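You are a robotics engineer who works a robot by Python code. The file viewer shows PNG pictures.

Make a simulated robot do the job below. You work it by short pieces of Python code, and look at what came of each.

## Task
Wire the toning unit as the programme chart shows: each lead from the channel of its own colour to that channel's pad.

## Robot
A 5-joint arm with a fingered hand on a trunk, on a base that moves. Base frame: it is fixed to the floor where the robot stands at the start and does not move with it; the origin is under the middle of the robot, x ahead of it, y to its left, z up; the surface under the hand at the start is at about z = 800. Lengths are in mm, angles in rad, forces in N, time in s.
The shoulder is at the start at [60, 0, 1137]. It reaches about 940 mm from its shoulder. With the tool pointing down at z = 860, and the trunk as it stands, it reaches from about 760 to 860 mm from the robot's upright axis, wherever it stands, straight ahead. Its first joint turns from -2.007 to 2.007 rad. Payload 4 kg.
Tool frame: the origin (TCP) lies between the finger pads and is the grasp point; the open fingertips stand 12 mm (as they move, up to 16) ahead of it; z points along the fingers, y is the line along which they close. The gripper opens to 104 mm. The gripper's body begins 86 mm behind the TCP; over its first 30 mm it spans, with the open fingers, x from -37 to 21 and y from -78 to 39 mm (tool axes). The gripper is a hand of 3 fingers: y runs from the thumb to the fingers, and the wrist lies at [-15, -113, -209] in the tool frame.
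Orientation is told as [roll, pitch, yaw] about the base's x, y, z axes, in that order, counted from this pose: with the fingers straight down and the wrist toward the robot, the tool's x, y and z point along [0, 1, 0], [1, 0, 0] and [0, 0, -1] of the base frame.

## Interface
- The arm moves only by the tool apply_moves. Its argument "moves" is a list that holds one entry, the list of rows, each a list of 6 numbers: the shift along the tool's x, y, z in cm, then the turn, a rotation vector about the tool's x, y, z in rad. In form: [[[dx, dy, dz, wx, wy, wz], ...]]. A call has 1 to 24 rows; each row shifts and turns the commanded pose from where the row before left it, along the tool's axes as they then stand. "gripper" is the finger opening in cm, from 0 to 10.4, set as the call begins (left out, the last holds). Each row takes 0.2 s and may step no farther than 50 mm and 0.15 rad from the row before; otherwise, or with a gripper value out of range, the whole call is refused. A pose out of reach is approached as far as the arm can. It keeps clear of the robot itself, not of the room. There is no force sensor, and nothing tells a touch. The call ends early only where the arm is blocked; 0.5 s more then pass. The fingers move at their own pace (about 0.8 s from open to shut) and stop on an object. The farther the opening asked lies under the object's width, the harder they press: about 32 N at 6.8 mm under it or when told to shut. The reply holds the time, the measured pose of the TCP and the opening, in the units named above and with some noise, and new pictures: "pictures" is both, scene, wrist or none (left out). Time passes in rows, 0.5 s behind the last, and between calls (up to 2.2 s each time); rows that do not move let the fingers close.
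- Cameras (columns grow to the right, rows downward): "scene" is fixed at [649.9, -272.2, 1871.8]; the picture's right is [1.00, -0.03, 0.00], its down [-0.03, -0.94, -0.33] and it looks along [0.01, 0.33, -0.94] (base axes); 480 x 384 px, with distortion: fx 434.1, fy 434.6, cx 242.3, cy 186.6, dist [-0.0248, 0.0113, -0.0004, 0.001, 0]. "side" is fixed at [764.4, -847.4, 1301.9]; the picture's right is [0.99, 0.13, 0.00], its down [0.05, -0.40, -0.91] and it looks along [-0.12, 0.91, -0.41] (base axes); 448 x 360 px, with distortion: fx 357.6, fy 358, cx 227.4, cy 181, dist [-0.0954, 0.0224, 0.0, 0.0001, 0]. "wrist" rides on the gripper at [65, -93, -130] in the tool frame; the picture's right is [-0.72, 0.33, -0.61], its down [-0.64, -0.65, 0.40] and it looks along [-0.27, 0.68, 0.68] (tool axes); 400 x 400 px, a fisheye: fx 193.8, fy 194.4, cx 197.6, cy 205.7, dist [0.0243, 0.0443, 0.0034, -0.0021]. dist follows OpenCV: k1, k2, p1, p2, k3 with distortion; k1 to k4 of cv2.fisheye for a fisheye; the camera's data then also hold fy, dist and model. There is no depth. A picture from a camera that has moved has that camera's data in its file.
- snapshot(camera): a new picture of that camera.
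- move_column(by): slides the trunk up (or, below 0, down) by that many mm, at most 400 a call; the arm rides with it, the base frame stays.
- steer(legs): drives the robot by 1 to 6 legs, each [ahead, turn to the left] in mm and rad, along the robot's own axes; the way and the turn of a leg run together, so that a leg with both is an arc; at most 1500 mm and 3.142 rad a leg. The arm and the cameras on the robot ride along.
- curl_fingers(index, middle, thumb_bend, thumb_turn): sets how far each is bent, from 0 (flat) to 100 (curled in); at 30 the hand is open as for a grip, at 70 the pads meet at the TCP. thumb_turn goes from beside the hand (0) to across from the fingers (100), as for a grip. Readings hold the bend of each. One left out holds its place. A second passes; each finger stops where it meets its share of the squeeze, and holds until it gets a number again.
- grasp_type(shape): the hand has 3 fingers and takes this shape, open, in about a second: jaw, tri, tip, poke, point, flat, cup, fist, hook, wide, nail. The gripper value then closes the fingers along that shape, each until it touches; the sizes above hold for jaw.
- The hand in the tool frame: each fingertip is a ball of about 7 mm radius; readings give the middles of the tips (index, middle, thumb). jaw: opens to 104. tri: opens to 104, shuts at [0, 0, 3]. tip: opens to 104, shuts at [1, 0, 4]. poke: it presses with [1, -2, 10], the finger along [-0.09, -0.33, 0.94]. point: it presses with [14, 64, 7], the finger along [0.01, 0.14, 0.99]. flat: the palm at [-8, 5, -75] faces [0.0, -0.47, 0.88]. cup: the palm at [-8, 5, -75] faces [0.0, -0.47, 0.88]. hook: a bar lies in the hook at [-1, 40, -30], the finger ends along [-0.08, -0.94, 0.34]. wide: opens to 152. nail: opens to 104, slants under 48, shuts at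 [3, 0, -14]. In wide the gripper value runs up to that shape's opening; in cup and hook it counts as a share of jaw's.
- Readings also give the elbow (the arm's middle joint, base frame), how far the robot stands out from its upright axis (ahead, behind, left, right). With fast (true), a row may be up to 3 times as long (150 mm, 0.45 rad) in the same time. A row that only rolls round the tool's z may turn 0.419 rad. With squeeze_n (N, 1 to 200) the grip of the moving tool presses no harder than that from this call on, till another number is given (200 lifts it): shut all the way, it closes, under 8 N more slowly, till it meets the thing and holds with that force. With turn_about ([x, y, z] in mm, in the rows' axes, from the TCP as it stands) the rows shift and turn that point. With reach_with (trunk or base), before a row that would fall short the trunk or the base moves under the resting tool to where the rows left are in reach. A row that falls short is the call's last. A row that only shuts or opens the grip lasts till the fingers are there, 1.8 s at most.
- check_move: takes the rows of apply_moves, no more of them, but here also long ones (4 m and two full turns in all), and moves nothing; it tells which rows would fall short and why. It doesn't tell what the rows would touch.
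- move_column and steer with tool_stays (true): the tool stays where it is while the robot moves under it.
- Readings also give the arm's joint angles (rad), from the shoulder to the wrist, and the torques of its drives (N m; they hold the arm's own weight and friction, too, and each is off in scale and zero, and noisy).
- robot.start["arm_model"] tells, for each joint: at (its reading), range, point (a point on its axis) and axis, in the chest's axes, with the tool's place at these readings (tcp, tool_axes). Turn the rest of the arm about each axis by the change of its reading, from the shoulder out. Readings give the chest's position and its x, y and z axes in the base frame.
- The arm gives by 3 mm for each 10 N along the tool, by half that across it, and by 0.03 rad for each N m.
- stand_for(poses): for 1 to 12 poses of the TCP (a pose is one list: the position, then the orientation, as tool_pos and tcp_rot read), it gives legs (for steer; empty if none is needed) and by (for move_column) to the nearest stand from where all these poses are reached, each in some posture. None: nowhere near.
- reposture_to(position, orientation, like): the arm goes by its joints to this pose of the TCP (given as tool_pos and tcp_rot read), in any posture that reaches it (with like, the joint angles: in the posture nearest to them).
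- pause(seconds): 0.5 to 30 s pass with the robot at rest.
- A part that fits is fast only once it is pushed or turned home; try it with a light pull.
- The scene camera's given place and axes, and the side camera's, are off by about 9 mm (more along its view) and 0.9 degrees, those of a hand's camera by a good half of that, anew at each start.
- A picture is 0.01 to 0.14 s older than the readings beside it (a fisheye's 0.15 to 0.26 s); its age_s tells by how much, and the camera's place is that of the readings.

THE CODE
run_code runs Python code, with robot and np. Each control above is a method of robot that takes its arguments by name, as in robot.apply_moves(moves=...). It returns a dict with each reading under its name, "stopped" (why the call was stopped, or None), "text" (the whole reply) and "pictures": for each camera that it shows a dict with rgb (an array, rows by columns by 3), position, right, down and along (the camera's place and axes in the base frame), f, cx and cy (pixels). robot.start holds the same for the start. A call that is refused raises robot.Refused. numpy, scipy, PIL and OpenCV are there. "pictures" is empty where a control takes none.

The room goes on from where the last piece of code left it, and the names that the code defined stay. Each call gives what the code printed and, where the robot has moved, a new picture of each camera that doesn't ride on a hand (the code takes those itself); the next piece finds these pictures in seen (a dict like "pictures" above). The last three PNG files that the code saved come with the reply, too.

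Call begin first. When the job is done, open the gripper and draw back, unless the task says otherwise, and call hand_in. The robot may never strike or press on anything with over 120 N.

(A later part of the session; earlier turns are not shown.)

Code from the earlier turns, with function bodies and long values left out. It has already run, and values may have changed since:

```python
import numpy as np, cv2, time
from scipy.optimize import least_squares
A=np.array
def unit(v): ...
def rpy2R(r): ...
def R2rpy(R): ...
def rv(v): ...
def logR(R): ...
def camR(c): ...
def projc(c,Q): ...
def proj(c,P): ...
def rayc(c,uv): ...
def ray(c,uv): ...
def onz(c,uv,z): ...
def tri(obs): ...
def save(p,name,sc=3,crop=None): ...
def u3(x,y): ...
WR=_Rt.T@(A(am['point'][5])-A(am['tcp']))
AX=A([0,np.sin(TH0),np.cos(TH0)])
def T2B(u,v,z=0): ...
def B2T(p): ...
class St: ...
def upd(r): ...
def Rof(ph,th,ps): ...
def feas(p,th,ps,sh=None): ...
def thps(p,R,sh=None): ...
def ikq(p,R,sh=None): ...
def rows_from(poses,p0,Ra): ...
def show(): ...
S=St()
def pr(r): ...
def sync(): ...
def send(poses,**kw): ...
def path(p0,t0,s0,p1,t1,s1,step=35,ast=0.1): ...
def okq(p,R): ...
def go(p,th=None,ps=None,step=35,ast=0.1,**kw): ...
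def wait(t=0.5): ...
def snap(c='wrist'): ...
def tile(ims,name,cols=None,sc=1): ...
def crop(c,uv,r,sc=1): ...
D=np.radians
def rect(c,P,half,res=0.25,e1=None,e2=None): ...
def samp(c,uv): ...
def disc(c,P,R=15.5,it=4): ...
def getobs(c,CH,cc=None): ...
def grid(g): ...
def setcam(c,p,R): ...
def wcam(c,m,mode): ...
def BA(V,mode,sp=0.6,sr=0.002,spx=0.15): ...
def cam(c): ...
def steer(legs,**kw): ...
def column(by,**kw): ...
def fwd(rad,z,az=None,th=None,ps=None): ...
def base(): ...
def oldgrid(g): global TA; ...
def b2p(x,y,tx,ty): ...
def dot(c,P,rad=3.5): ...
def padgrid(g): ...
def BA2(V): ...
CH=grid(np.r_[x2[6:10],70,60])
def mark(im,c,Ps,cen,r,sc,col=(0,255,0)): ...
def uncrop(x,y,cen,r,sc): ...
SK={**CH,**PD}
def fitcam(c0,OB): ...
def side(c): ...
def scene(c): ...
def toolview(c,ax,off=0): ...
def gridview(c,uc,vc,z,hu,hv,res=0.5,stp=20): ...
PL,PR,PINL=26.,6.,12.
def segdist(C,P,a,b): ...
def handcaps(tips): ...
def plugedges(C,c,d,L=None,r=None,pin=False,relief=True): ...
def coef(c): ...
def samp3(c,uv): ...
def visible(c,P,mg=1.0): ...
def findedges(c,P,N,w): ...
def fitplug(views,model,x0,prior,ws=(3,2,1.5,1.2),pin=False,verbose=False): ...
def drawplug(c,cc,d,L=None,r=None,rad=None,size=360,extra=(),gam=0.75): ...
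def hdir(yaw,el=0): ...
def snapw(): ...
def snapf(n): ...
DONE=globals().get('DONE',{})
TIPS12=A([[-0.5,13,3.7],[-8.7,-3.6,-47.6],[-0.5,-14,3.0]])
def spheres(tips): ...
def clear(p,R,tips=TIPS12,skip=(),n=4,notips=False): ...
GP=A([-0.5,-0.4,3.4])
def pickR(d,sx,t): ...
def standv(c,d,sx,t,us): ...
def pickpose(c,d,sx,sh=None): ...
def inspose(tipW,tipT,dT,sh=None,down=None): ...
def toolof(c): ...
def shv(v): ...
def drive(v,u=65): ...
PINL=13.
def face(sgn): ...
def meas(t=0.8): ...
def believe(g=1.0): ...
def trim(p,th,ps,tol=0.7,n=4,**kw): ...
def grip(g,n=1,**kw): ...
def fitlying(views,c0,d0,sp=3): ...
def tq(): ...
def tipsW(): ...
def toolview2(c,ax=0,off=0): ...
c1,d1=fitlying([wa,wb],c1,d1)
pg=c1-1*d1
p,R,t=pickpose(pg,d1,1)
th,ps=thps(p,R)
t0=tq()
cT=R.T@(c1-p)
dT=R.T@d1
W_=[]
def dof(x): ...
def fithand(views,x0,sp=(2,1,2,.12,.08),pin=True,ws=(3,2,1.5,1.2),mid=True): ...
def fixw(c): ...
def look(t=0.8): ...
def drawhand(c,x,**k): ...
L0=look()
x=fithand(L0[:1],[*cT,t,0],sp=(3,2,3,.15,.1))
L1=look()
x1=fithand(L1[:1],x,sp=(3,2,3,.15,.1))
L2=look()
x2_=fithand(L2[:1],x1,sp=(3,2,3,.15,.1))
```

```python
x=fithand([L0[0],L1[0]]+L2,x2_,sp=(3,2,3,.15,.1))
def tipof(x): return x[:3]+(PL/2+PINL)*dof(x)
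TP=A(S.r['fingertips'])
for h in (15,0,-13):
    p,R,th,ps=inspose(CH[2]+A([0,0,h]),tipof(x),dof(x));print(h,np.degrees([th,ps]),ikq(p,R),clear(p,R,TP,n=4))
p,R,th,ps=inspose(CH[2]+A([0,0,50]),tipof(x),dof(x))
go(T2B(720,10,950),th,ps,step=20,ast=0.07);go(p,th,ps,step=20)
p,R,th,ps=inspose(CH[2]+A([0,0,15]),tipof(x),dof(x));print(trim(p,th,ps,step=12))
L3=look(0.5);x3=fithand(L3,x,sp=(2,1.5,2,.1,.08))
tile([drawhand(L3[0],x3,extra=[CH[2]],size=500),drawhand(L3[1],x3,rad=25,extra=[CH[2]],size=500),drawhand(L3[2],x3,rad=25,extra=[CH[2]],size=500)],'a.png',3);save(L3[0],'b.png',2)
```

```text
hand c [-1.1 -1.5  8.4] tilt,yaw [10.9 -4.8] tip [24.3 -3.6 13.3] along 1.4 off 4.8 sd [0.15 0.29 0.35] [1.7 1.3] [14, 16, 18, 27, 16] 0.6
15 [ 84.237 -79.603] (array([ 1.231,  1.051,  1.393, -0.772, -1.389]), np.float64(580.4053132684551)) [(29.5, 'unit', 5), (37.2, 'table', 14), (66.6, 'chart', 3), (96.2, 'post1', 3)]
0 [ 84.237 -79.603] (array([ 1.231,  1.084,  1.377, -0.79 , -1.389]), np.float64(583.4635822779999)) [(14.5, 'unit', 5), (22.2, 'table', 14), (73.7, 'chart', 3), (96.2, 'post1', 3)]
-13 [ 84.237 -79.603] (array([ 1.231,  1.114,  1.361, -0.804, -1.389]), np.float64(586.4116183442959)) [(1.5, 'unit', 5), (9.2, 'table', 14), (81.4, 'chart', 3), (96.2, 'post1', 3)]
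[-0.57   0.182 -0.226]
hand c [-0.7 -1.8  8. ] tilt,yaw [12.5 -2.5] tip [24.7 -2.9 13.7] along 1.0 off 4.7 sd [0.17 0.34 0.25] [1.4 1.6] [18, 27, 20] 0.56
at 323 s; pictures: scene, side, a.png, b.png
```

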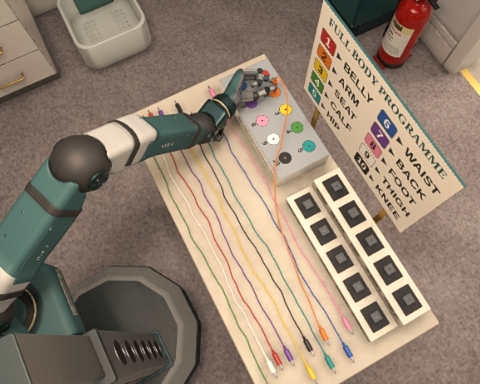

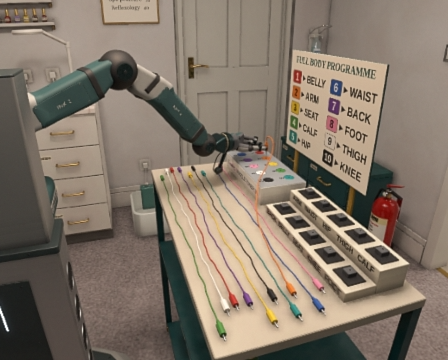

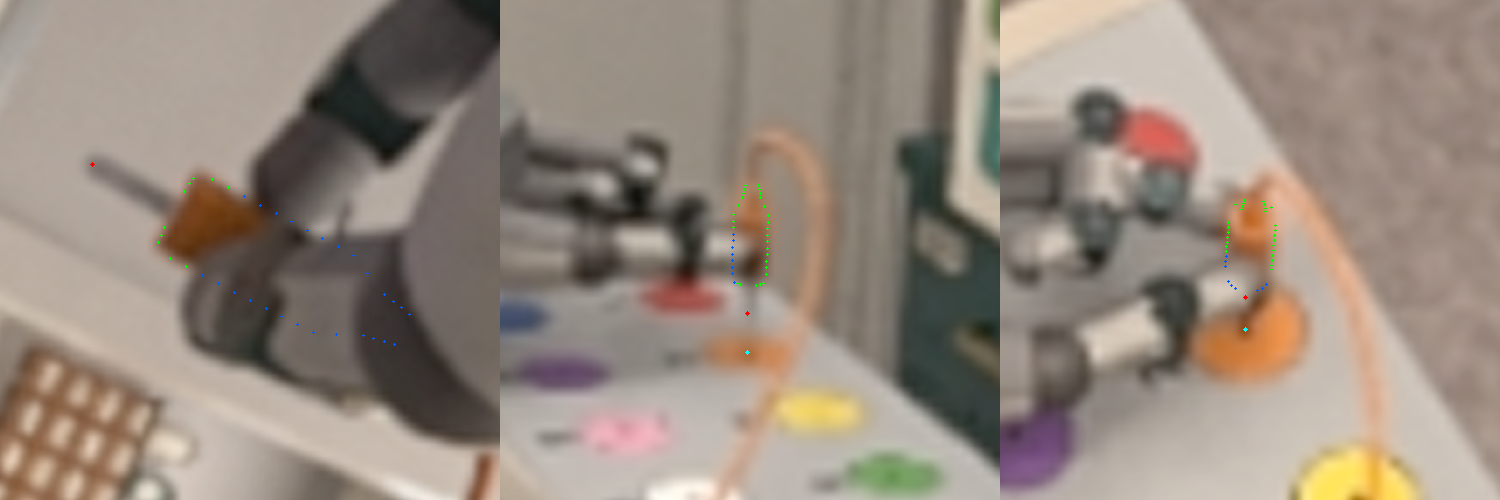

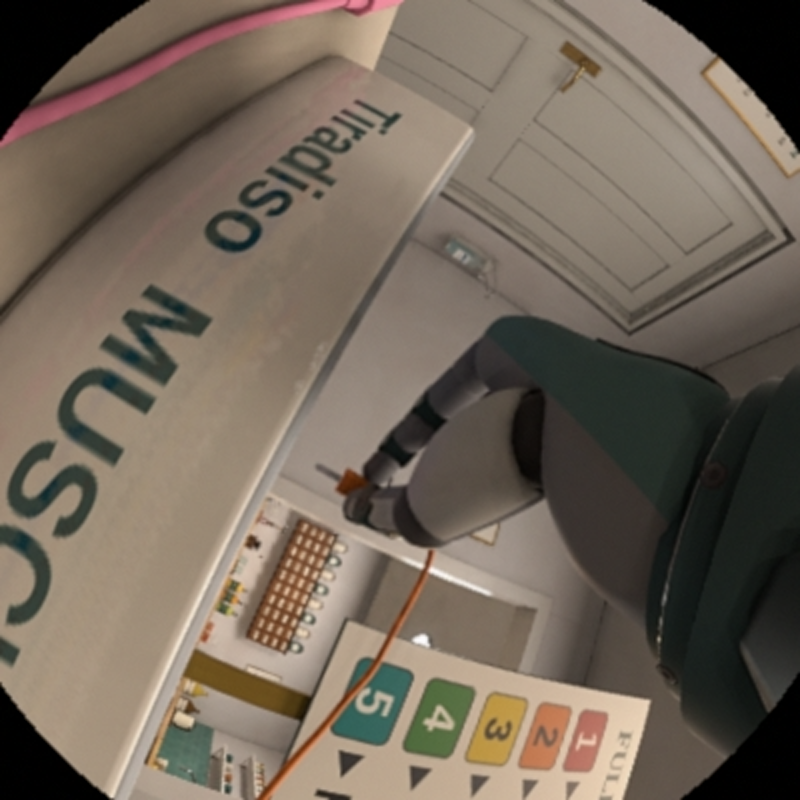

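```python
def tiltang(sx,t):
    """th,ps for y level and the fingers leaning by t toward sx*x"""
    R=pickR(A([0,sx*1.,0]),sx,t); a=R@AX; ph=np.arctan2(a[1],a[0]); th=np.arccos(-a[2]); return th,logR(Rof(ph,th,0).T@R)@AX
def at(P,pt,th,ps):
    p=P.copy()
    for i in range(6): R=feas(p,th,ps); p=P-R@pt
    return p
go(S.cp+A([0,0,45]),step=15);go(T2B(680,30,935),step=20)
th,ps=tiltang(1,D(15));go(T2B(640,80,880),th,ps,step=20,ast=0.07)
mT=(TP[0]+TP[2])/2
P=T2B(640,100,812);print(trim(at(P,mT,th,ps),th,ps,step=12));t0=tq()
W_=[fixw(S.w)];print(tipsW()[:,2],S.r['width'])
grip(0,1,squeeze_n=4)
for t,h in ((15,810),(25,810),(35,810),(46,809.5)):
    th,ps=tiltang(1,D(t));P[2]=h;go(at(P,mT,th,ps),th,ps,step=3,ast=0.025);meas(.5);W_.append(fixw(S.w));print(t,tipsW()[:,2].round(1),S.r['width'],S.r['fingertips'],tq()-t0)
    xx=fithand(W_[-1:],[*x3[:3],D(t),0],sp=(3,2,3,.15,.1));W_[-1]['x']=xx
go(S.cp+A([0,0,15]),step=5);meas();W_.append(fixw(S.w));xx=fithand(W_[-1:],xx);W_[-1]['x']=xx;print(S.r['width'],S.r['fingertips'])
tile([drawhand(w,w.get('x',x3)) for w in W_],'a.png',3)
```

```text
[-0.434  0.212  0.663]
[811.794 812.53 ] 5.5
15 [811.3 812.6] 2.5 [[0.9, 9.4, 5.2], [-9.3, -2.7, -55.0], [0.9, -10.2, 3.7]] [-0.87  2.68  1.51  0.6  -0.03]
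hand c [-0.2 -1.   9. ] tilt,yaw [16.7 -3.1] tip [24.7 -2.4 16.4] along -0.3 off 4.7 sd [0.58 0.58 1.16] [5.7 3.5] [15] 0.41
25 [811.6 812.9] 2.2 [[1.0, 8.4, 4.6], [-9.3, -2.7, -55.0], [1.6, -11.2, 3.4]] [-0.26  3.38  1.44  0.56 -0.07]
hand c [-1.1 -1.7  8.6] tilt,yaw [31.3 -4. ] tip [21.  -3.5 22.1] along -0.3 off 5.2 sd [0.42 0.57 1.1 ] [6.  3.4] [17] 0.6
35 [810.9 811.1] 2.2 [[1.4, 8.6, 5.4], [-9.3, -2.7, -55.0], [-0.8, -9.5, 3.6]] [-0.75  3.53  1.94  0.76 -0.1 ]
hand c [-2.3 -0.8  9.8] tilt,yaw [43.1 -8.4] tip [16.5 -4.6 27.3] along -1.7 off 5.6 sd [0.4  0.59 1.07] [5.6 3.5] [17] 0.78
46 [811.4 811.1] 2.2 [[2.0, 7.8, 5.4], [-9.3, -2.7, -55.0], [0.2, -10.1, 4.0]] [-0.67  3.24  1.79  0.56 -0.1 ]
hand c [-5.  -1.4 11.5] tilt,yaw [47.1 -0.1] tip [12.7 -1.5 30.5] along -0.8 off 9.1 sd [0.51 0.65 1.18] [6.3 3.7] [12] 0.87
hand c [-5.2 -2.  11.7] tilt,yaw [46.8  0.8] tip [12.6 -1.6 30.6] along -1.9 off 11.1 sd [1.71 0.54 1.76] [6.4 3.9] [2] 0.5
1.8 [[1.8, 3.5, 3.3], [-8.9, -3.8, -54.7], [1.4, -6.9, 2.1]]
at 350 s; pictures: scene, side, a.png
```

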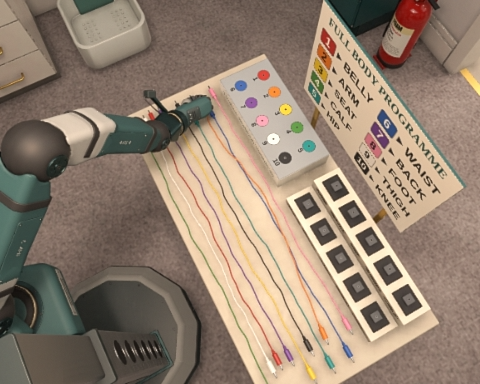

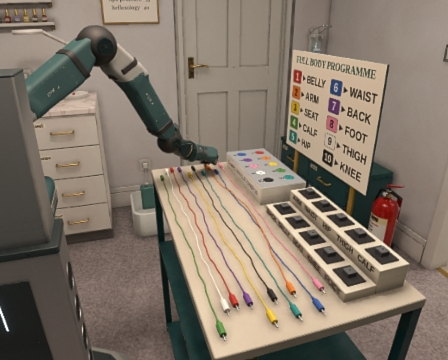

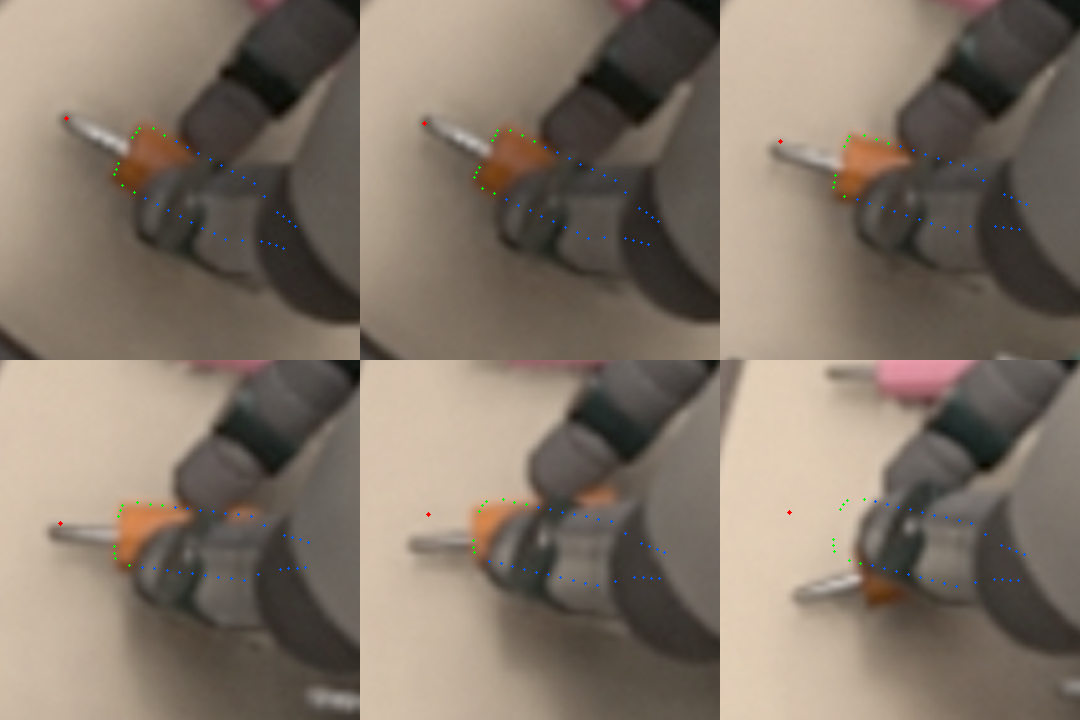

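```python
grip(2.2,3);go(S.cp+A([0,0,25])-25*(S.cR_@A([.7,0,.7])));meas();wa=S.w
save(gridview(wa,640,90,806,60,70,0.2,10),'a.png',1);show()
```

```text
t 352.8 T [636.8  72.2 849. ] th,ps [56.3 60.1] w 21.0 q [ 1.131  0.766  1.868 -0.475  1.049] chz 1056.4 stop None
at 353 s; pictures: scene, side, a.png
```

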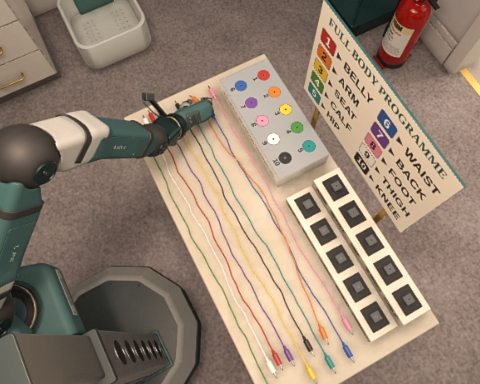

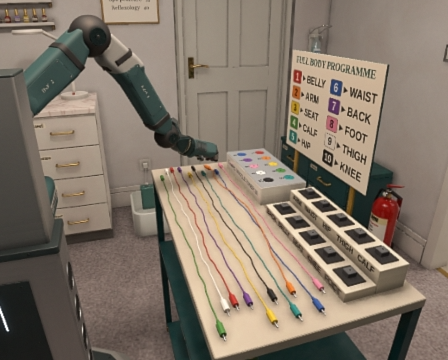

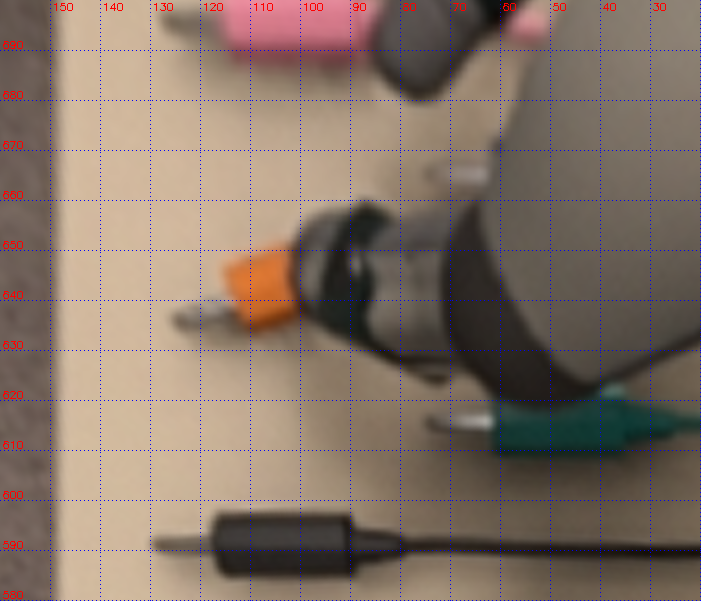

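```python
c1,d1=T2B(645.5,101,806),hdir(D(112))
go(S.cp+A([0,0,20]))
upd(robot.grasp_type(shape='nail'));grip(2.0,4,squeeze_n=5)
GP0=GP.copy();GP=A([2.3,0,-14.4])
pg=c1.copy();pg[2]=807
p,R,t=pickpose(pg,d1,1);th,ps=thps(p,R);print(np.degrees(t),S.r['fingertips'])
trim(p+A([0,0,40])-25*d1,th,ps,n=2);wa=S.w
trim(p+A([0,0,22])-18*d1,th,ps,n=2);wb=S.w
c1,d1=fitlying([wa,wb],c1,d1)
pg=c1.copy();pg[2]=807
p,R,t=pickpose(pg,d1,1);th,ps=thps(p,R);print(np.degrees(t))
go(p+A([0,0,20]),th,ps);print(trim(p+A([0,0,5]),th,ps,step=5));t0=tq();wc=S.w
for h in (3,2,1,0,-1,-2):
    go(p+A([0,0,h]),th,ps);meas(0.5);print(h,B2T(S.mp-p).round(1),S.r['fingertips'],tipsW()[:,2].round(1),tq()-t0)
    if tq()[3]-t0[3]>0.15: break
tile([drawplug(w,c1,d1,size=400) for w in(wa,wb,wc,S.w)],'a.png')
```

```text
5.621645662004439 [[3.0, 17.1, -12.6], [-8.5, -3.7, -47.2], [1.9, -17.1, -15.3]]
lying [644.1 100.8 805.9] 109.8 [0.2  0.12 0.29 0.01] [36, 30] 0.52
7.274812173752949
[ 0.356 -0.011 -0.675]
3 [-0.   0.5  3.7] [[3.0, 17.1, -12.6], [-8.5, -3.7, -47.2], [2.1, -16.5, -16.6]] [809.1 812.8] [ 0.25  0.03  0.02 -0.02 -0.03]
2 [-0.4  0.1  2.2] [[3.0, 17.1, -12.6], [-8.5, -3.7, -47.2], [2.1, -16.5, -16.6]] [807.6 811.3] [ 0.19 -0.06  0.19 -0.01 -0.01]
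1 [-0.2  0.6  0.7] [[3.0, 17.1, -12.6], [-8.5, -3.7, -47.2], [2.1, -16.5, -16.6]] [806.  809.8] [0.08 0.02 0.08 0.01 0.  ]
0 [-0.1 -0.5 -0.1] [[3.5, 17.3, -14.3], [-8.5, -3.7, -47.2], [2.1, -16.5, -16.6]] [807. 809.] [ 0.19  0.71  0.37  0.16 -0.03]
at 375 s; pictures: scene, side, a.png
```

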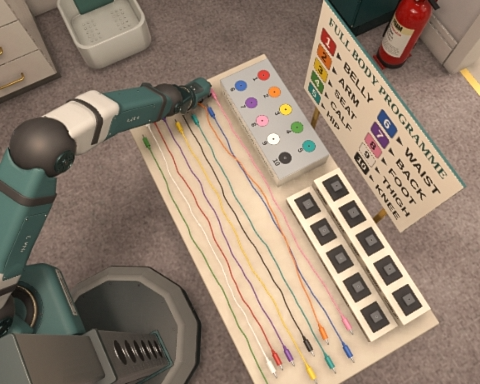

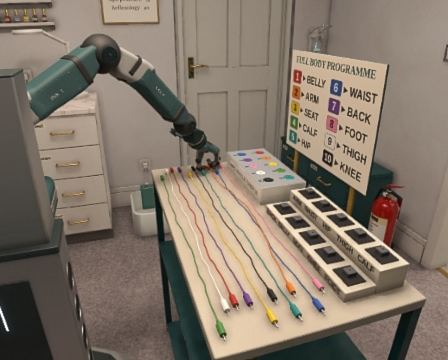

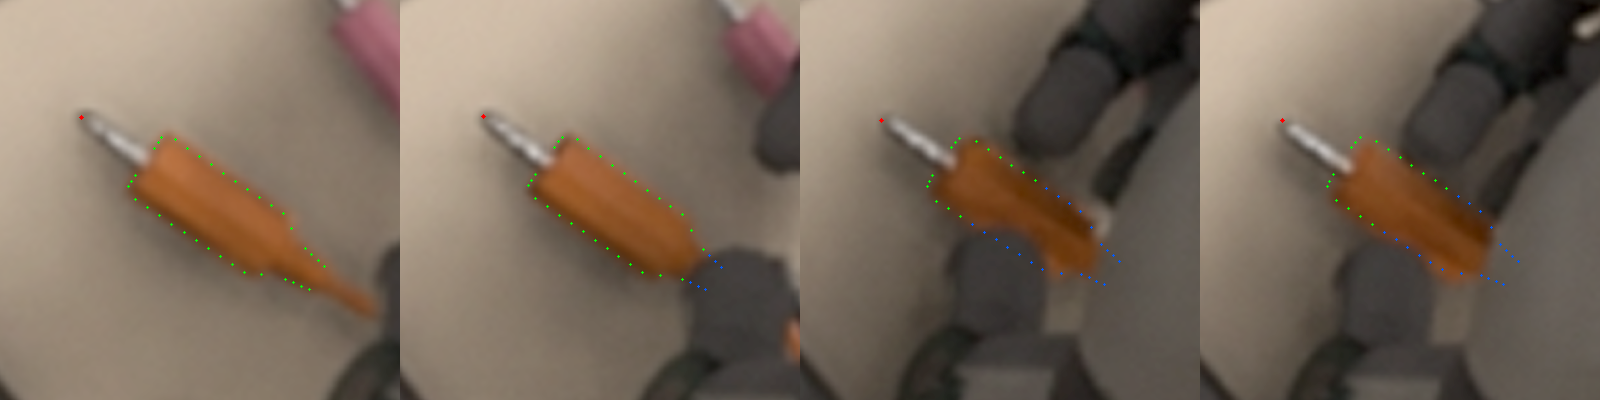

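```python
go(p+A([0,0,-1]),th,ps);meas(0.5);print(S.r['fingertips'],tipsW()[:,2].round(1),tq()-t0)
W_=[]
r=grip(0,1,squeeze_n=5);meas();W_.append(fixw(S.w));print(S.r['width'],S.r['fingertips'],tipsW()[:,2].round(1),tq()-t0)
go(p+A([0,0,12]),step=6);meas(.5);W_.append(fixw(S.w));print(S.r['width'],S.r['fingertips'])
for f in (10,16):
    grip(0,1,squeeze_n=f);meas(3);W_.append(fixw(S.w));print(f,S.r['width'],S.r['fingertips'])
grip(0,1,squeeze_n=8)
cT=R.T@(c1-p);x=[*cT,t,0]
for w in W_: x=w['x']=fithand([w],x,sp=(2,2,2,.1,.1))
tile([drawhand(w,w['x'],size=400) for w in W_],'a.png')
```

```text
[[2.0, 18.1, -13.9], [-8.5, -3.7, -47.2], [2.9, -18.2, -15.1]] [806.4 807.6] [-0.19  1.87  0.76  0.41 -0.01]
9.1 [[2.9, 10.9, -14.6], [-9.2, -3.5, -52.8], [2.6, -12.8, -15.3]] [806.7 807.3] [-0.11  0.95  0.53  0.15 -0.02]
7.8 [[3.8, 10.7, -13.2], [-8.4, -3.6, -57.3], [2.6, -12.8, -15.3]]
10 7.0 [[2.8, 9.0, -13.6], [-9.3, -1.5, -57.7], [2.5, -14.0, -15.8]]
16 6.2 [[4.1, 8.2, -14.2], [-8.8, -2.2, -58.5], [2.9, -11.7, -14.8]]
hand c [  2.1  -1.1 -12.3] tilt,yaw [4.6 3.5] tip [ 28.    0.5 -10.2] along 0.4 off 2.7 sd [0.42 0.59 0.86] [4.6 3.3] [15] 0.42
hand c [  2.7  -1.2 -12.2] tilt,yaw [3.9 2.7] tip [ 28.6   0.  -10.4] along 0.4 off 2.1 sd [0.4  0.56 0.78] [4.6 3.3] [13] 0.42
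hand c [  2.9  -2.3 -13.4] tilt,yaw [3.4 2.2] tip [ 28.8  -1.3 -11.9] along -0.3 off 1.3 sd [0.43 0.56 0.77] [4.6 3.3] [12] 0.43
hand c [  2.7  -2.  -12.8] tilt,yaw [2.7 1.8] tip [ 28.7  -1.1 -11.6] along 0.7 off 1.7 sd [0.39 0.59 0.93] [4.6 3.4] [13] 0.42
at 386 s; pictures: scene, side, a.png
```

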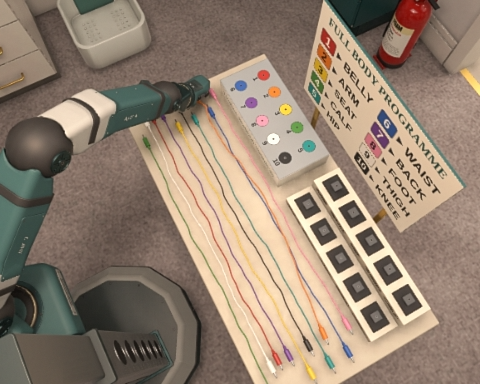

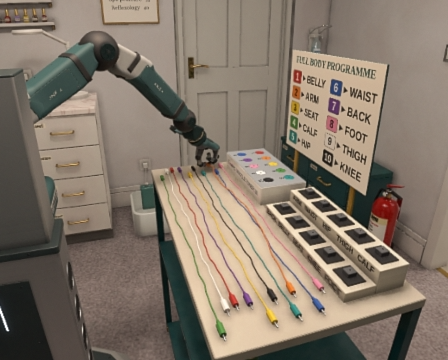

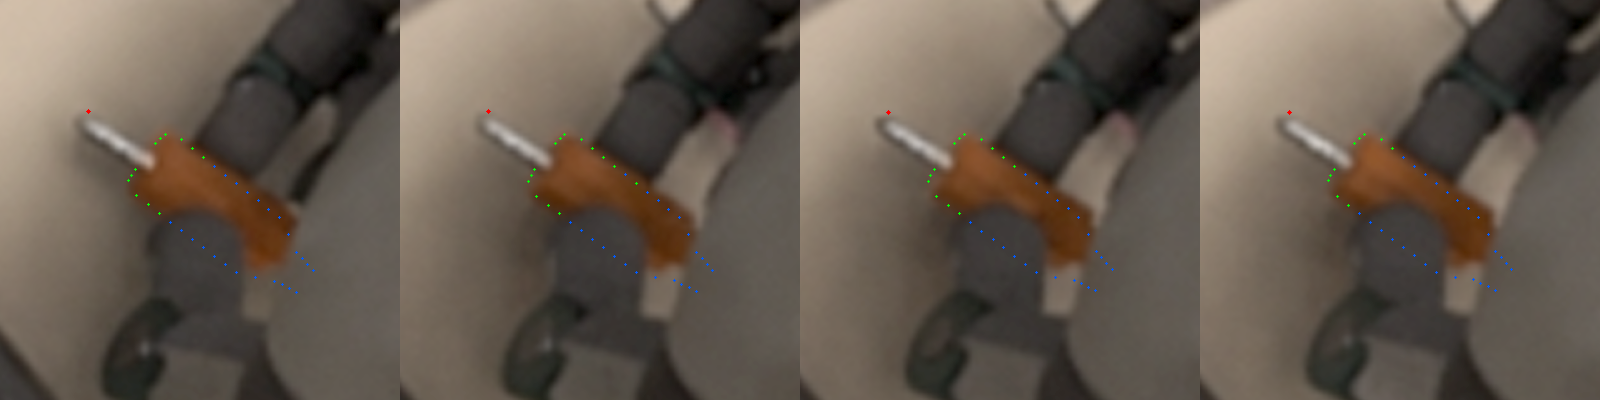

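```python
handcaps_tip=handcaps
def handcaps(tips):
    i,m,t=[A(x,float) for x in tips]
    if i[2]>-6: return handcaps_tip(tips)
    di=i[1]-14.4; dt=t[1]+13.6
    I=[i,A([4,31+di,-17]),A([5,45+di,-38]),A([7,31,-80.])]
    T=[t,A([3,-34+dt,-19.5]),A([5,-43,-53]),A([8,-28,-92.])]
    M=[m,A([-10,4,-33+(m[2]+47)*.7]),A([-12,34,-33.]),A([-13,32,-80.])]
    return [(I[0],I[1],6.6),(I[1],I[2],7.5),(I[2],I[3],9),(T[0],T[1],7.2),(T[1],T[2],8.5),(T[2],T[3],12.5),(M[0],M[1],7),(M[1],M[2],8),(M[2],M[3],9)]+handcaps_tip(TIPS12)[9:]
GP=A([3,-1,-14.4]);TP=A(S.r['fingertips'])
th,ps=tiltang(1,D(47));P=T2B(642,100,845)
go(at(P,GP,*thps(S.cp,S.cR_)),step=12);go(at(P,GP,th,ps),th,ps,ast=0.06);grip(0,1,squeeze_n=5)
P[2]=822;print(trim(at(P,GP,th,ps),th,ps,step=8,n=2));t0=tq();W_=[fixw(S.w)];x=W_[0]['x']=fithand(W_,x,sp=(2,2,2,.1,.1))
for h in (817,813,810,808):
    P[2]=h;go(at(P,GP,th,ps),th,ps,step=2);meas(.5);w=fixw(S.w);W_.append(w);print(h,tipsW()[:,2].round(1),S.r['width'],S.r['fingertips'],tq()-t0)
    x=w['x']=fithand([w],x+A([0,0,0,.12,0]),sp=(1.5,1.5,1.5,.2,.08))
go(S.cp+A([0,0,25]),step=6);meas();w=fixw(S.w);W_.append(w);x=w['x']=fithand([w],x,sp=(1.5,1.5,1.5,.2,.08));print(S.r['width'],S.r['fingertips'])
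tile([drawhand(w,w['x'],size=400) for w in W_],'a.png',3)
```

```text
[ 0.141 -0.219 -1.148]
hand c [  2.8  -1.8 -13.4] tilt,yaw [ 8.3 -6.1] tip [28.4 -4.6 -9.6] along 0.9 off 0.6 sd [0.31 0.54 0.72] [3.8 2.6] [24] 0.54
817 [815.8 817.1] 6.0 [[4.0, 8.9, -12.7], [-8.7, -2.6, -57.2], [3.6, -12.5, -15.0]] [-0.1   0.2  -0.02  0.02  0.01]
hand c [  2.7  -1.8 -13.5] tilt,yaw [10.8 -6.6] tip [28.  -4.8 -8.7] along 1.0 off 0.6 sd [0.32 0.5  0.67] [4.3 2.9] [24] 0.49
813 [813.8 815. ] 6.0 [[4.0, 8.9, -12.7], [-8.7, -2.6, -57.2], [3.6, -12.5, -15.0]] [ 0.72  2.77  1.33  0.78 -0.01]
hand c [  2.8  -1.8 -13.4] tilt,yaw [14.8 -8. ] tip [27.7 -5.5 -6.8] along 0.9 off 0.7 sd [0.35 0.51 0.68] [4.4 2.9] [23] 0.46
810 [813.7 814.8] 6.0 [[4.0, 8.9, -12.7], [-9.7, -3.3, -57.9], [3.6, -12.5, -15.0]] [2.65 5.83 2.71 1.52 0.01]
hand c [  2.9  -1.9 -13.4] tilt,yaw [17.2 -6.8] tip [27.6 -4.9 -5.8] along 0.7 off 0.7 sd [0.38 0.51 0.68] [4.4 3. ] [23] 0.38
808 [812.8 813.9] 6.0 [[4.0, 8.9, -12.7], [-9.7, -3.3, -57.9], [3.6, -12.5, -15.0]] [2.82 7.73 3.42 2.02 0.02]
hand c [  3.1  -2.  -13.4] tilt,yaw [18.3 -6.6] tip [27.6 -5.  -5.3] along 0.5 off 0.7 sd [0.39 0.5  0.68] [4.5 3. ] [24] 0.48
hand c [  3.   -2.  -13.2] tilt,yaw [10.6 -6. ] tip [28.4 -4.7 -8.5] along 0.7 off 0.8 sd [0.34 0.5  0.67] [4.7 3.1] [24] 0.6
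6.0 [[4.0, 8.9, -12.7], [-9.1, -2.8, -56.5], [3.6, -12.5, -15.0]]
at 403 s; pictures: scene, side, a.png
```

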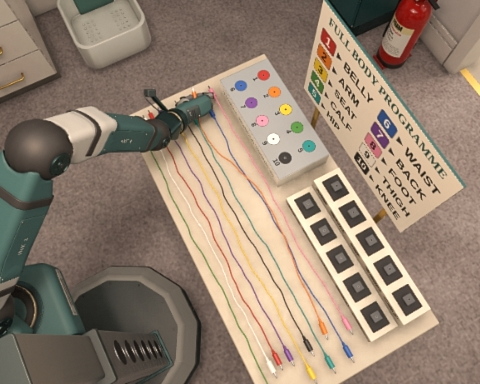

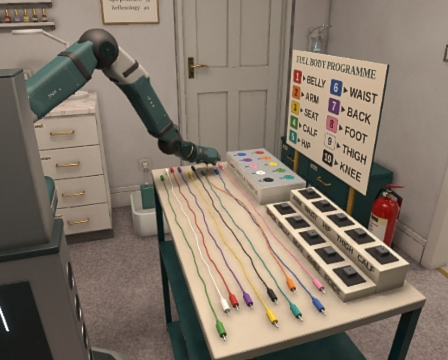

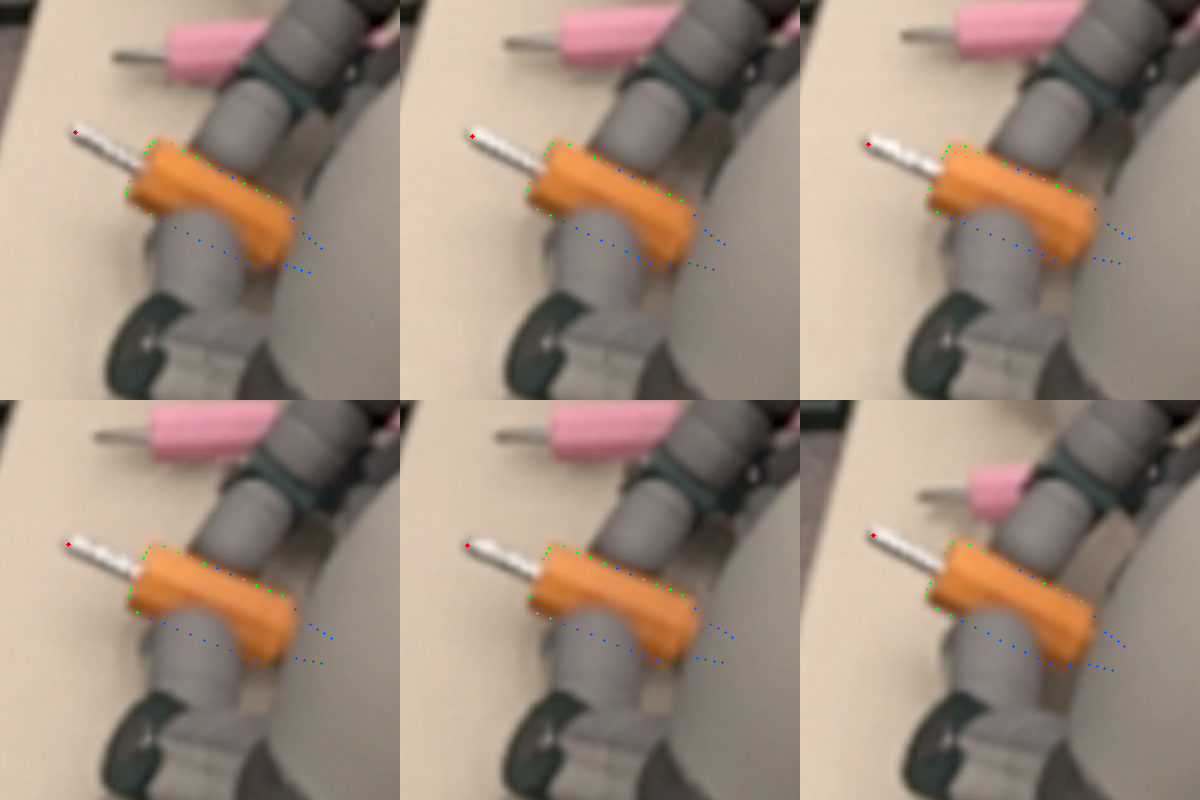

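```python
P=T2B(640,92,817);print(trim(at(P,GP,th,ps),th,ps,step=8,n=2));t0=tq();W_=[]
dh=S.mR@A([np.cos(D(47)),0,np.sin(D(47))]);dh[2]=0;dh=unit(dh)
for s_,h in ((0,813),(3,811),(6,809.5),(9,808),(13,807.5)):
    Q=P+s_*dh;Q[2]=h;go(at(Q,GP,th,ps),th,ps,step=1.5);meas(.5);w=fixw(S.w);W_.append(w);print(h,tipsW()[:,2].round(1),S.r['width'],S.r['fingertips'],tq()-t0)
    x=w['x']=fithand([w],x+A([0,0,0,.08,0]),sp=(1.5,1.5,1.5,.2,.08))
go(S.cp+A([0,0,25]),step=6);meas();w=fixw(S.w);W_.append(w);x=w['x']=fithand([w],x,sp=(1.5,1.5,1.5,.2,.08));print(S.r['width'],S.r['fingertips'])
tile([drawhand(w,w['x'],size=400) for w in W_],'a.png',3)
```

```text
[-1.329  1.872 -0.727]
813 [809.4 811.6] 6.3 [[2.9, 10.1, -12.8], [-8.9, -3.2, -56.6], [3.6, -12.5, -15.0]] [0.28 0.39 0.53 0.17 0.01]
hand c [  3.   -1.5 -13.1] tilt,yaw [20.1 -7.6] tip [27.2 -4.9 -4.3] along -0.0 off 0.9 sd [0.4  0.5  0.68] [4.4 2.9] [25] 0.4
811 [808.8 810.7] 6.8 [[2.6, 10.3, -13.5], [-9.2, -3.1, -56.4], [3.6, -12.5, -15.0]] [0.37 0.68 0.46 0.21 0.01]
hand c [  2.9  -1.3 -13.7] tilt,yaw [30.4 -6.8] tip [25.2 -4.4 -0.6] along -0.1 off 0.6 sd [0.36 0.49 0.69] [4.3 3. ] [25] 0.56
809.5 [807.2 809.1] 6.9 [[2.6, 10.3, -13.5], [-9.6, -2.8, -56.5], [3.6, -12.5, -15.0]] [-0.25  1.01  0.06  0.17  0.05]
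hand c [  2.6  -1.3 -14. ] tilt,yaw [39.  -4.5] tip [22.8 -3.3  2.3] along 0.2 off 0.5 sd [0.26 0.49 0.68] [3.9 2.9] [26] 0.45
808 [807.4 809. ] 7.4 [[2.7, 9.0, -13.9], [-9.6, -2.8, -56.5], [3.6, -12.5, -15.0]] [-1.36  3.24  0.92  0.78 -0.04]
hand c [  2.8  -1.7 -14.9] tilt,yaw [42.2 -2.6] tip [22.  -2.9  2.6] along 0.5 off 0.1 sd [0.26 0.5  0.69] [4.1 3. ] [24] 0.43
807.5 [807.7 808.9] 8.0 [[3.1, 10.7, -13.9], [-9.1, -1.7, -57.6], [2.5, -13.3, -16.1]] [-1.01  2.59  0.87  0.66  0.02]
hand c [  2.5  -1.4 -15.3] tilt,yaw [41.6 -3.5] tip [21.9 -3.   1.9] along 0.5 off 0.1 sd [0.26 0.51 0.7 ] [4.2 3.2] [25] 0.42
hand c [  2.5  -1.6 -14.8] tilt,yaw [38.2 -4.8] tip [22.9 -3.7  1.2] along 0.1 off 0.4 sd [0.28 0.5  0.7 ] [4.2 3.1] [25] 0.48
7.1 [[3.1, 10.7, -13.9], [-9.1, -1.7, -57.6], [2.5, -13.3, -16.1]]
at 417 s; pictures: scene, side, a.png
```

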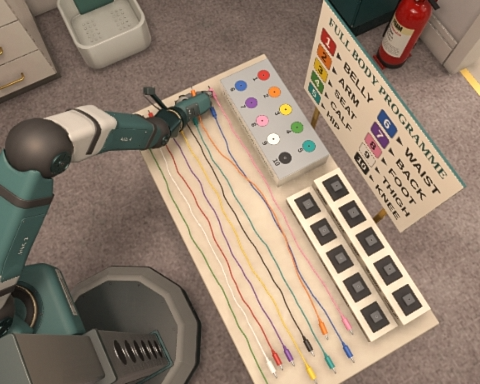

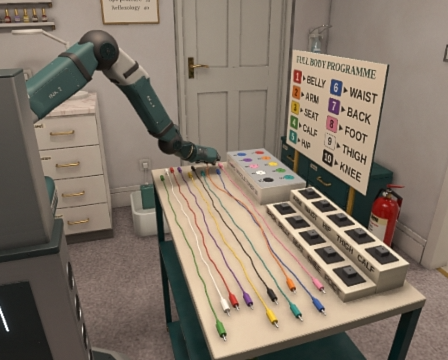

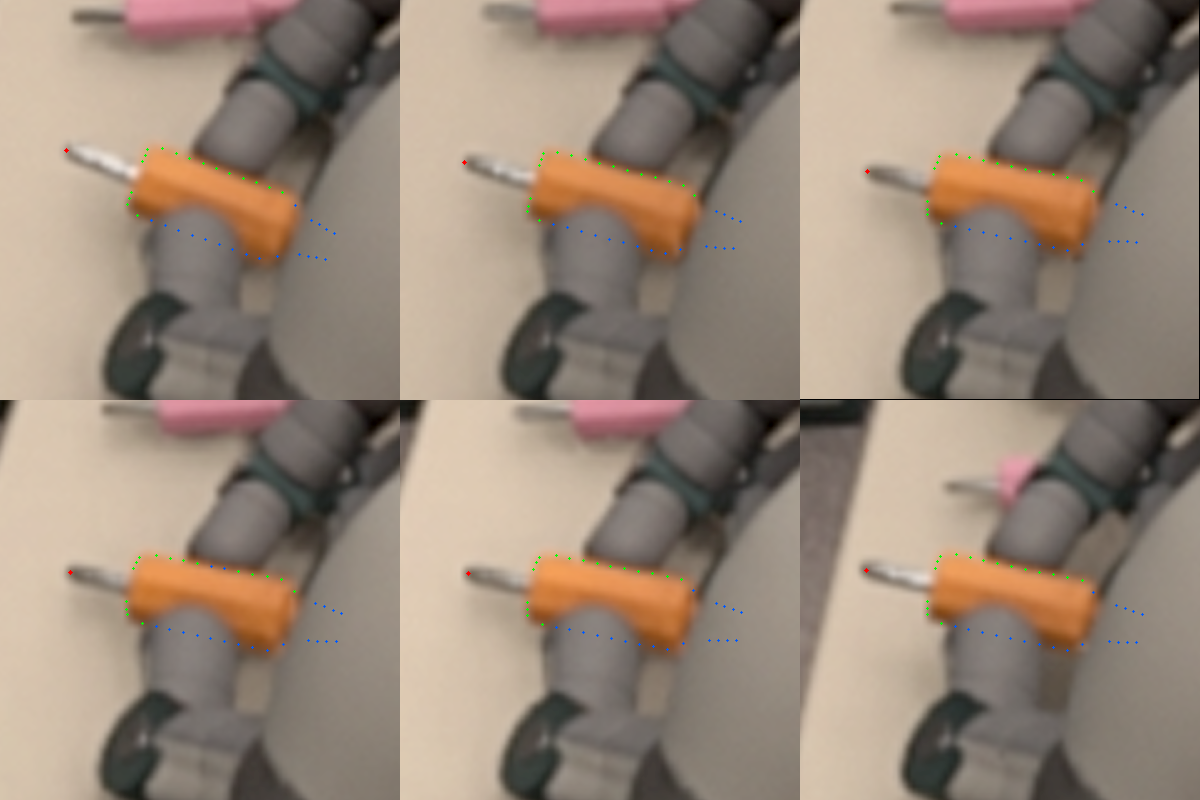

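```python
grip(0,1,squeeze_n=12);TP=A(S.r['fingertips'])
go(T2B(650,70,900),step=15)
p,R,th,ps=inspose(CH[2]+A([0,0,55]),tipof(x),dof(x));print(np.degrees([th,ps]))
go(T2B(690,20,945),th,ps,step=20,ast=0.07);La=look();x=fithand(La,x,sp=(1.5,1.5,1.5,.12,.08))
go(p,th,ps,step=20);Lb=look();x=fithand(Lb,x,sp=(1.5,1.5,1.5,.12,.08))
p,R,th,ps=inspose(CH[2]+A([0,0,12]),tipof(x),dof(x));print(trim(p,th,ps,step=12))
L3=look(0.5);x3=fithand(L3,x,sp=(1.5,1.5,1.5,.12,.08));x=fithand(Lb+L3,x3,sp=(1.5,1.5,1.5,.12,.08))
p,R,th,ps=inspose(CH[2]+A([0,0,-13]),tipof(x),dof(x));print(clear(p,R,TP))
tile([drawhand(L3[0],x,extra=[CH[2]],size=500),drawhand(L3[1],x,rad=25,extra=[CH[2]],size=500),drawhand(L3[2],x,rad=25,extra=[CH[2]],size=500),drawhand(La[0],x,size=500),drawhand(La[1],x,rad=25,size=500),drawhand(La[2],x,rad=25,size=500)],'a.png',3);save(L3[0],'b.png',2)
```

```text
[ 63.79  -60.834]
hand c [  2.8  -2.2 -13.7] tilt,yaw [35.6  0.3] tip [24.  -2.   1.4] along 0.4 off 0.0 sd [0.14 0.22 0.26] [1.5 1.2] [26, 11, 22] 0.68
hand c [  2.5  -1.9 -14.1] tilt,yaw [37.1 -0. ] tip [23.3 -2.   1.6] along -0.0 off 0.5 sd [0.16 0.24 0.28] [1.6 1.3] [23, 14, 22] 0.53
[-0.109 -0.281 -0.114]
hand c [  2.7  -2.4 -14.6] tilt,yaw [37.9  0.2] tip [23.2 -2.3  1.4] along 0.1 off 0.7 sd [0.17 0.28 0.35] [1.7 1.4] [25, 14, 20] 0.64
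hand c [  2.6  -2.1 -14.3] tilt,yaw [37.1 -0.2] tip [23.4 -2.2  1.4] along 0.0 off 0.5 sd [0.12 0.19 0.24] [1.2 1. ] [25, 14, 22, 25, 15, 21] 0.62
[(4.9, 'unit', 0), (64.9, 'table', 0), (76.0, 'chart', 4), (84.9, 'post1', 4)]
at 434 s; pictures: scene, side, a.png, b.png
```

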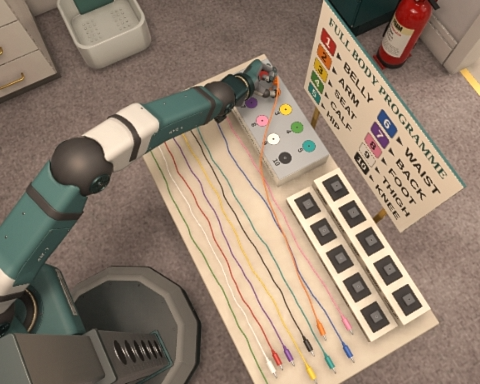

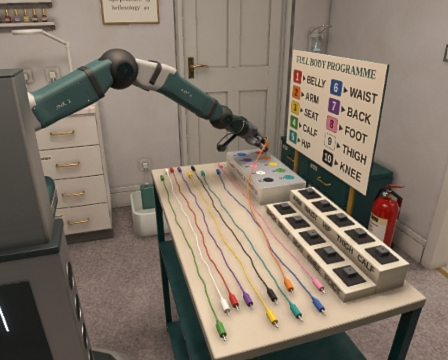

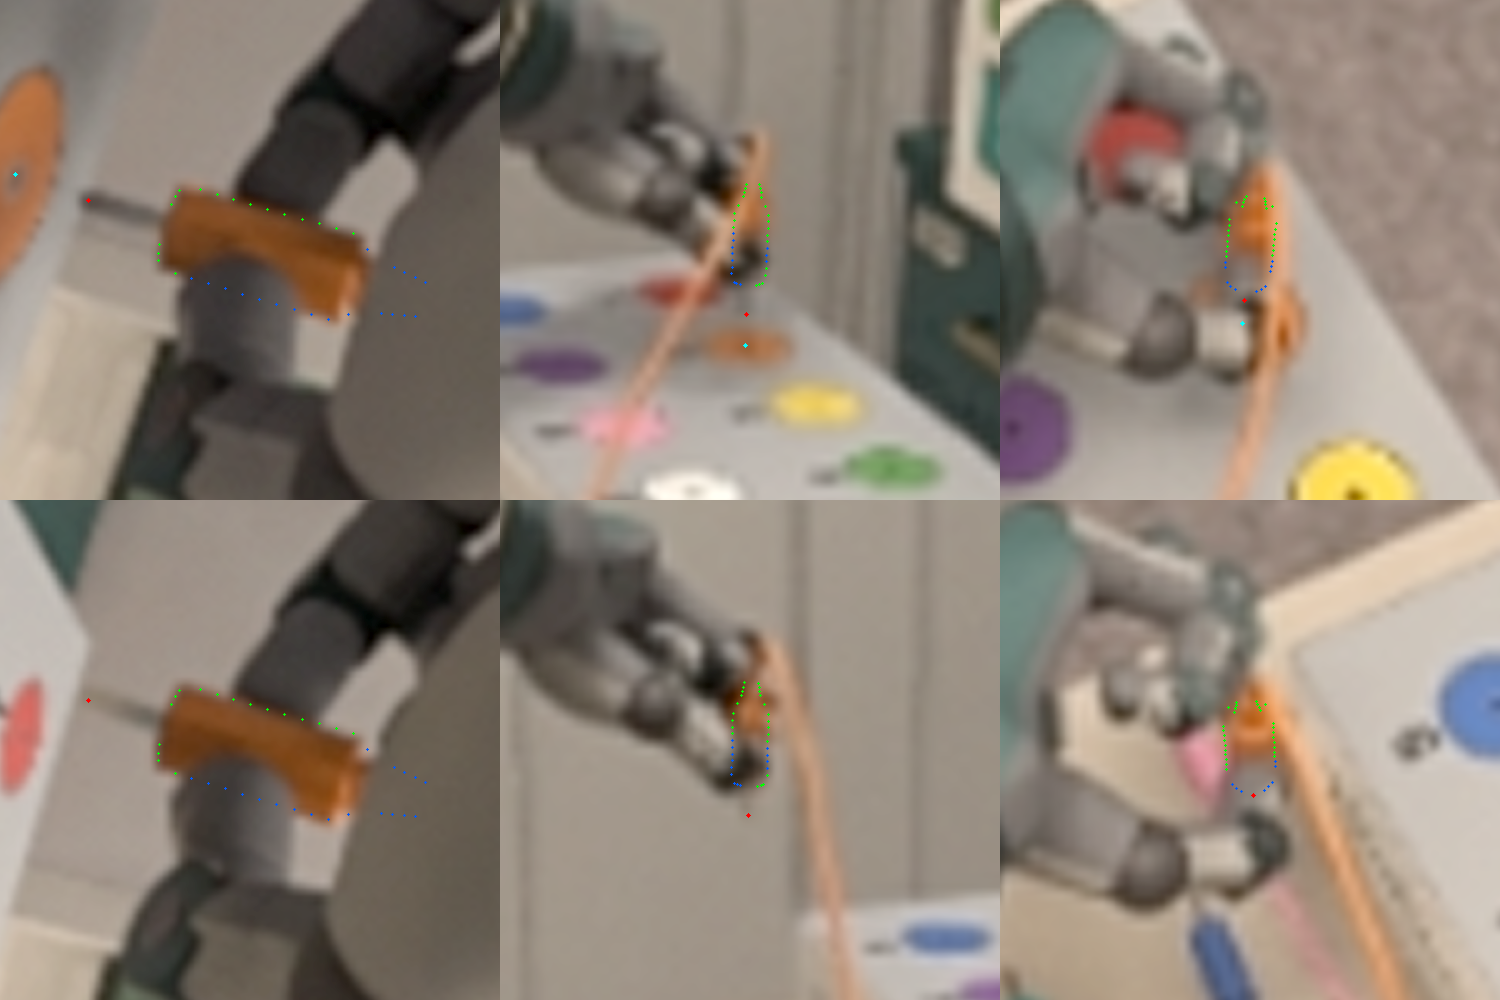

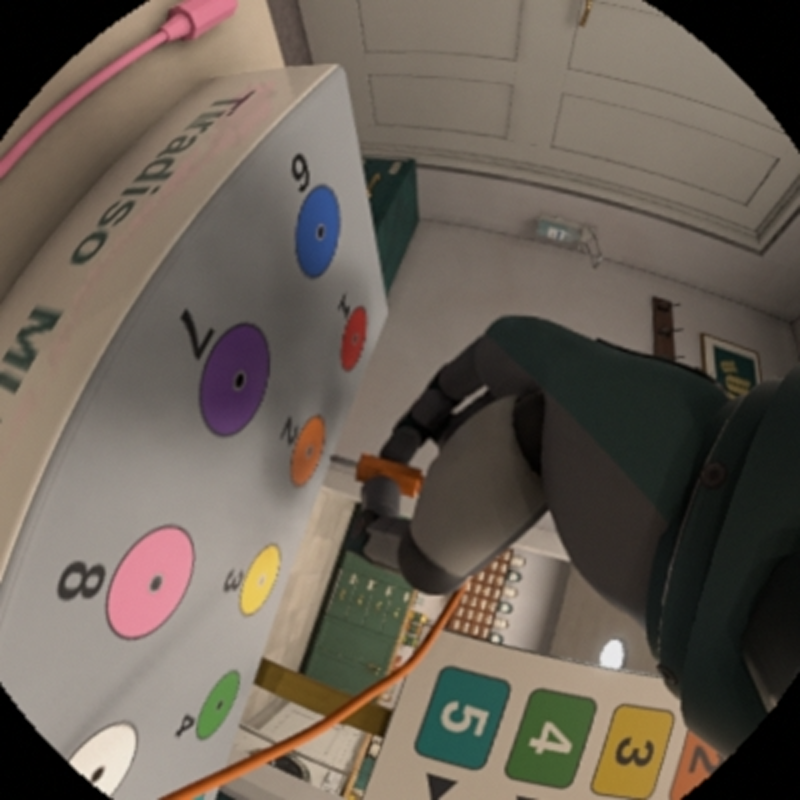

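```python
lib9=r'''
def refine(w,verbose=False):
    """pose of the hand camera from the discs and pad holes in view, tied to the readings"""
    OB=[]
    for k,P in SK.items():
        if k in DONE or np.linalg.norm(P-w['position'])>260: continue
        el=unit(w['position']-P)[2]
        if el<0.2: continue
        rr=16 if not isinstance(k,str) else 7
        ring=P+rr*A([[1,0,0],[0,1,0],[-1,0,0],[0,-1,0],[0,0,0.]])
        if not visible(w,ring).all(): continue
        if isinstance(k,str):
            r=dot(w,P,2.5)
            if r is not None: OB.append((P,proj(w,r[0])[0],0.3,k))
        else:
            r=disc(w,P)
            if r is not None and r[2]>=45 and 13<r[1]<17.5: OB.append((P,proj(w,r[0])[0],0.2,k))
    if not OB: return w
    R0_=camR(w); mk=lambda x:setcam(w,w['position']+x[:3],rv(x[3:])@R0_)
    PP=A([o[0] for o in OB]);UV=A([o[1] for o in OB]);SG=A([o[2] for o in OB])[:,None]
    r=least_squares(lambda x:np.r_[((proj(mk(x),PP)-UV)/SG).ravel(),x[:3]/0.45,x[3:]/0.001],np.zeros(6),x_scale=[1,1,1,.002,.002,.002],loss='soft_l1',f_scale=2)
    o=mk(r.x)
    if verbose: print('refine',[b[3] for b in OB],B2T(toolof(o)[0]-toolof(w)[0]).round(2),np.abs(r.fun[:-6]).max().round(1))
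    return o
def meas(t=0.8,ref=True):
    wait(t); w=snapw()
    if ref and B2T(S.p)[0]>700: w=refine(w,S.__dict__.get('vb',False))
    S.w=fixw(w); S.mp,S.mR=w['tp'],w['tR']; return S.mp,S.mR
def force(t0):
    """force on the tool (outward, left, up) from the change of the drive torques"""
    dt=tq()-t0; q,Dd=ikq(S.p,S.R); W=S.p+S.R@WR; P=S.p; e=unit([*(W-S.sh)[:2],0]); r=lambda X:A([(P-X)@e,(P-X)[2]])/1000
    E=A(S.r['elbow']); M=A([[-r(X)[1],r(X)[0]] for X in (S.sh,E,W)]); wt=A([0.25,0.5,2.])
    f=np.linalg.lstsq(M*wt[:,None],dt[1:4]*wt,rcond=None)[0]
    return A([f[0],dt[0]/r(S.sh)[0],f[1]]).round(1)
def tiperr(x,H): return B2T(S.mp+S.mR@tipof(x)-H).round(1)
'''
open('lib9.py','w').write(lib9);exec(lib9);S.vb=True
H=CH[2]
p,R,th,ps=inspose(H+A([0,0,3]),tipof(x),dof(x));print(trim(p,th,ps,step=4,tol=0.5,n=5));t0=tq();W_=[S.w];S.vb=False
for h in (0,-2,-4,-7):
    go(p+A([0,0,h-3]),th,ps,step=1.5);meas(.5);W_.append(S.w);print(h,tiperr(x,H),S.r['width'],force(t0))
    if force(t0)[2]>5: break
tile([drawhand(w,x,extra=[H],size=450) for w in W_],'a.png',3)
```

```text
refine [1, 3, 4, 8] [0.03 0.52 0.41] 0.7
refine [1, 3, 4, 8] [0.03 0.53 0.38] 0.7
refine [1, 3, 4, 8] [ 0.44  0.83 -0.52] 0.6
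[0.199 0.392 0.136]
0 [-0.1 -0.1  0.7] 6.0 [ 0.3 -0.   0.5]
-2 [ 0.3  0.4 -0.3] 6.0 [-0.4  0.8  3.4]
-4 [ 0.4  0.4 -3.4] 6.0 [2.  1.6 2.8]
-7 [ 0.3  0.2 -6. ] 6.0 [1.2 2.  3.2]
at 443 s; pictures: scene, side, a.png
```

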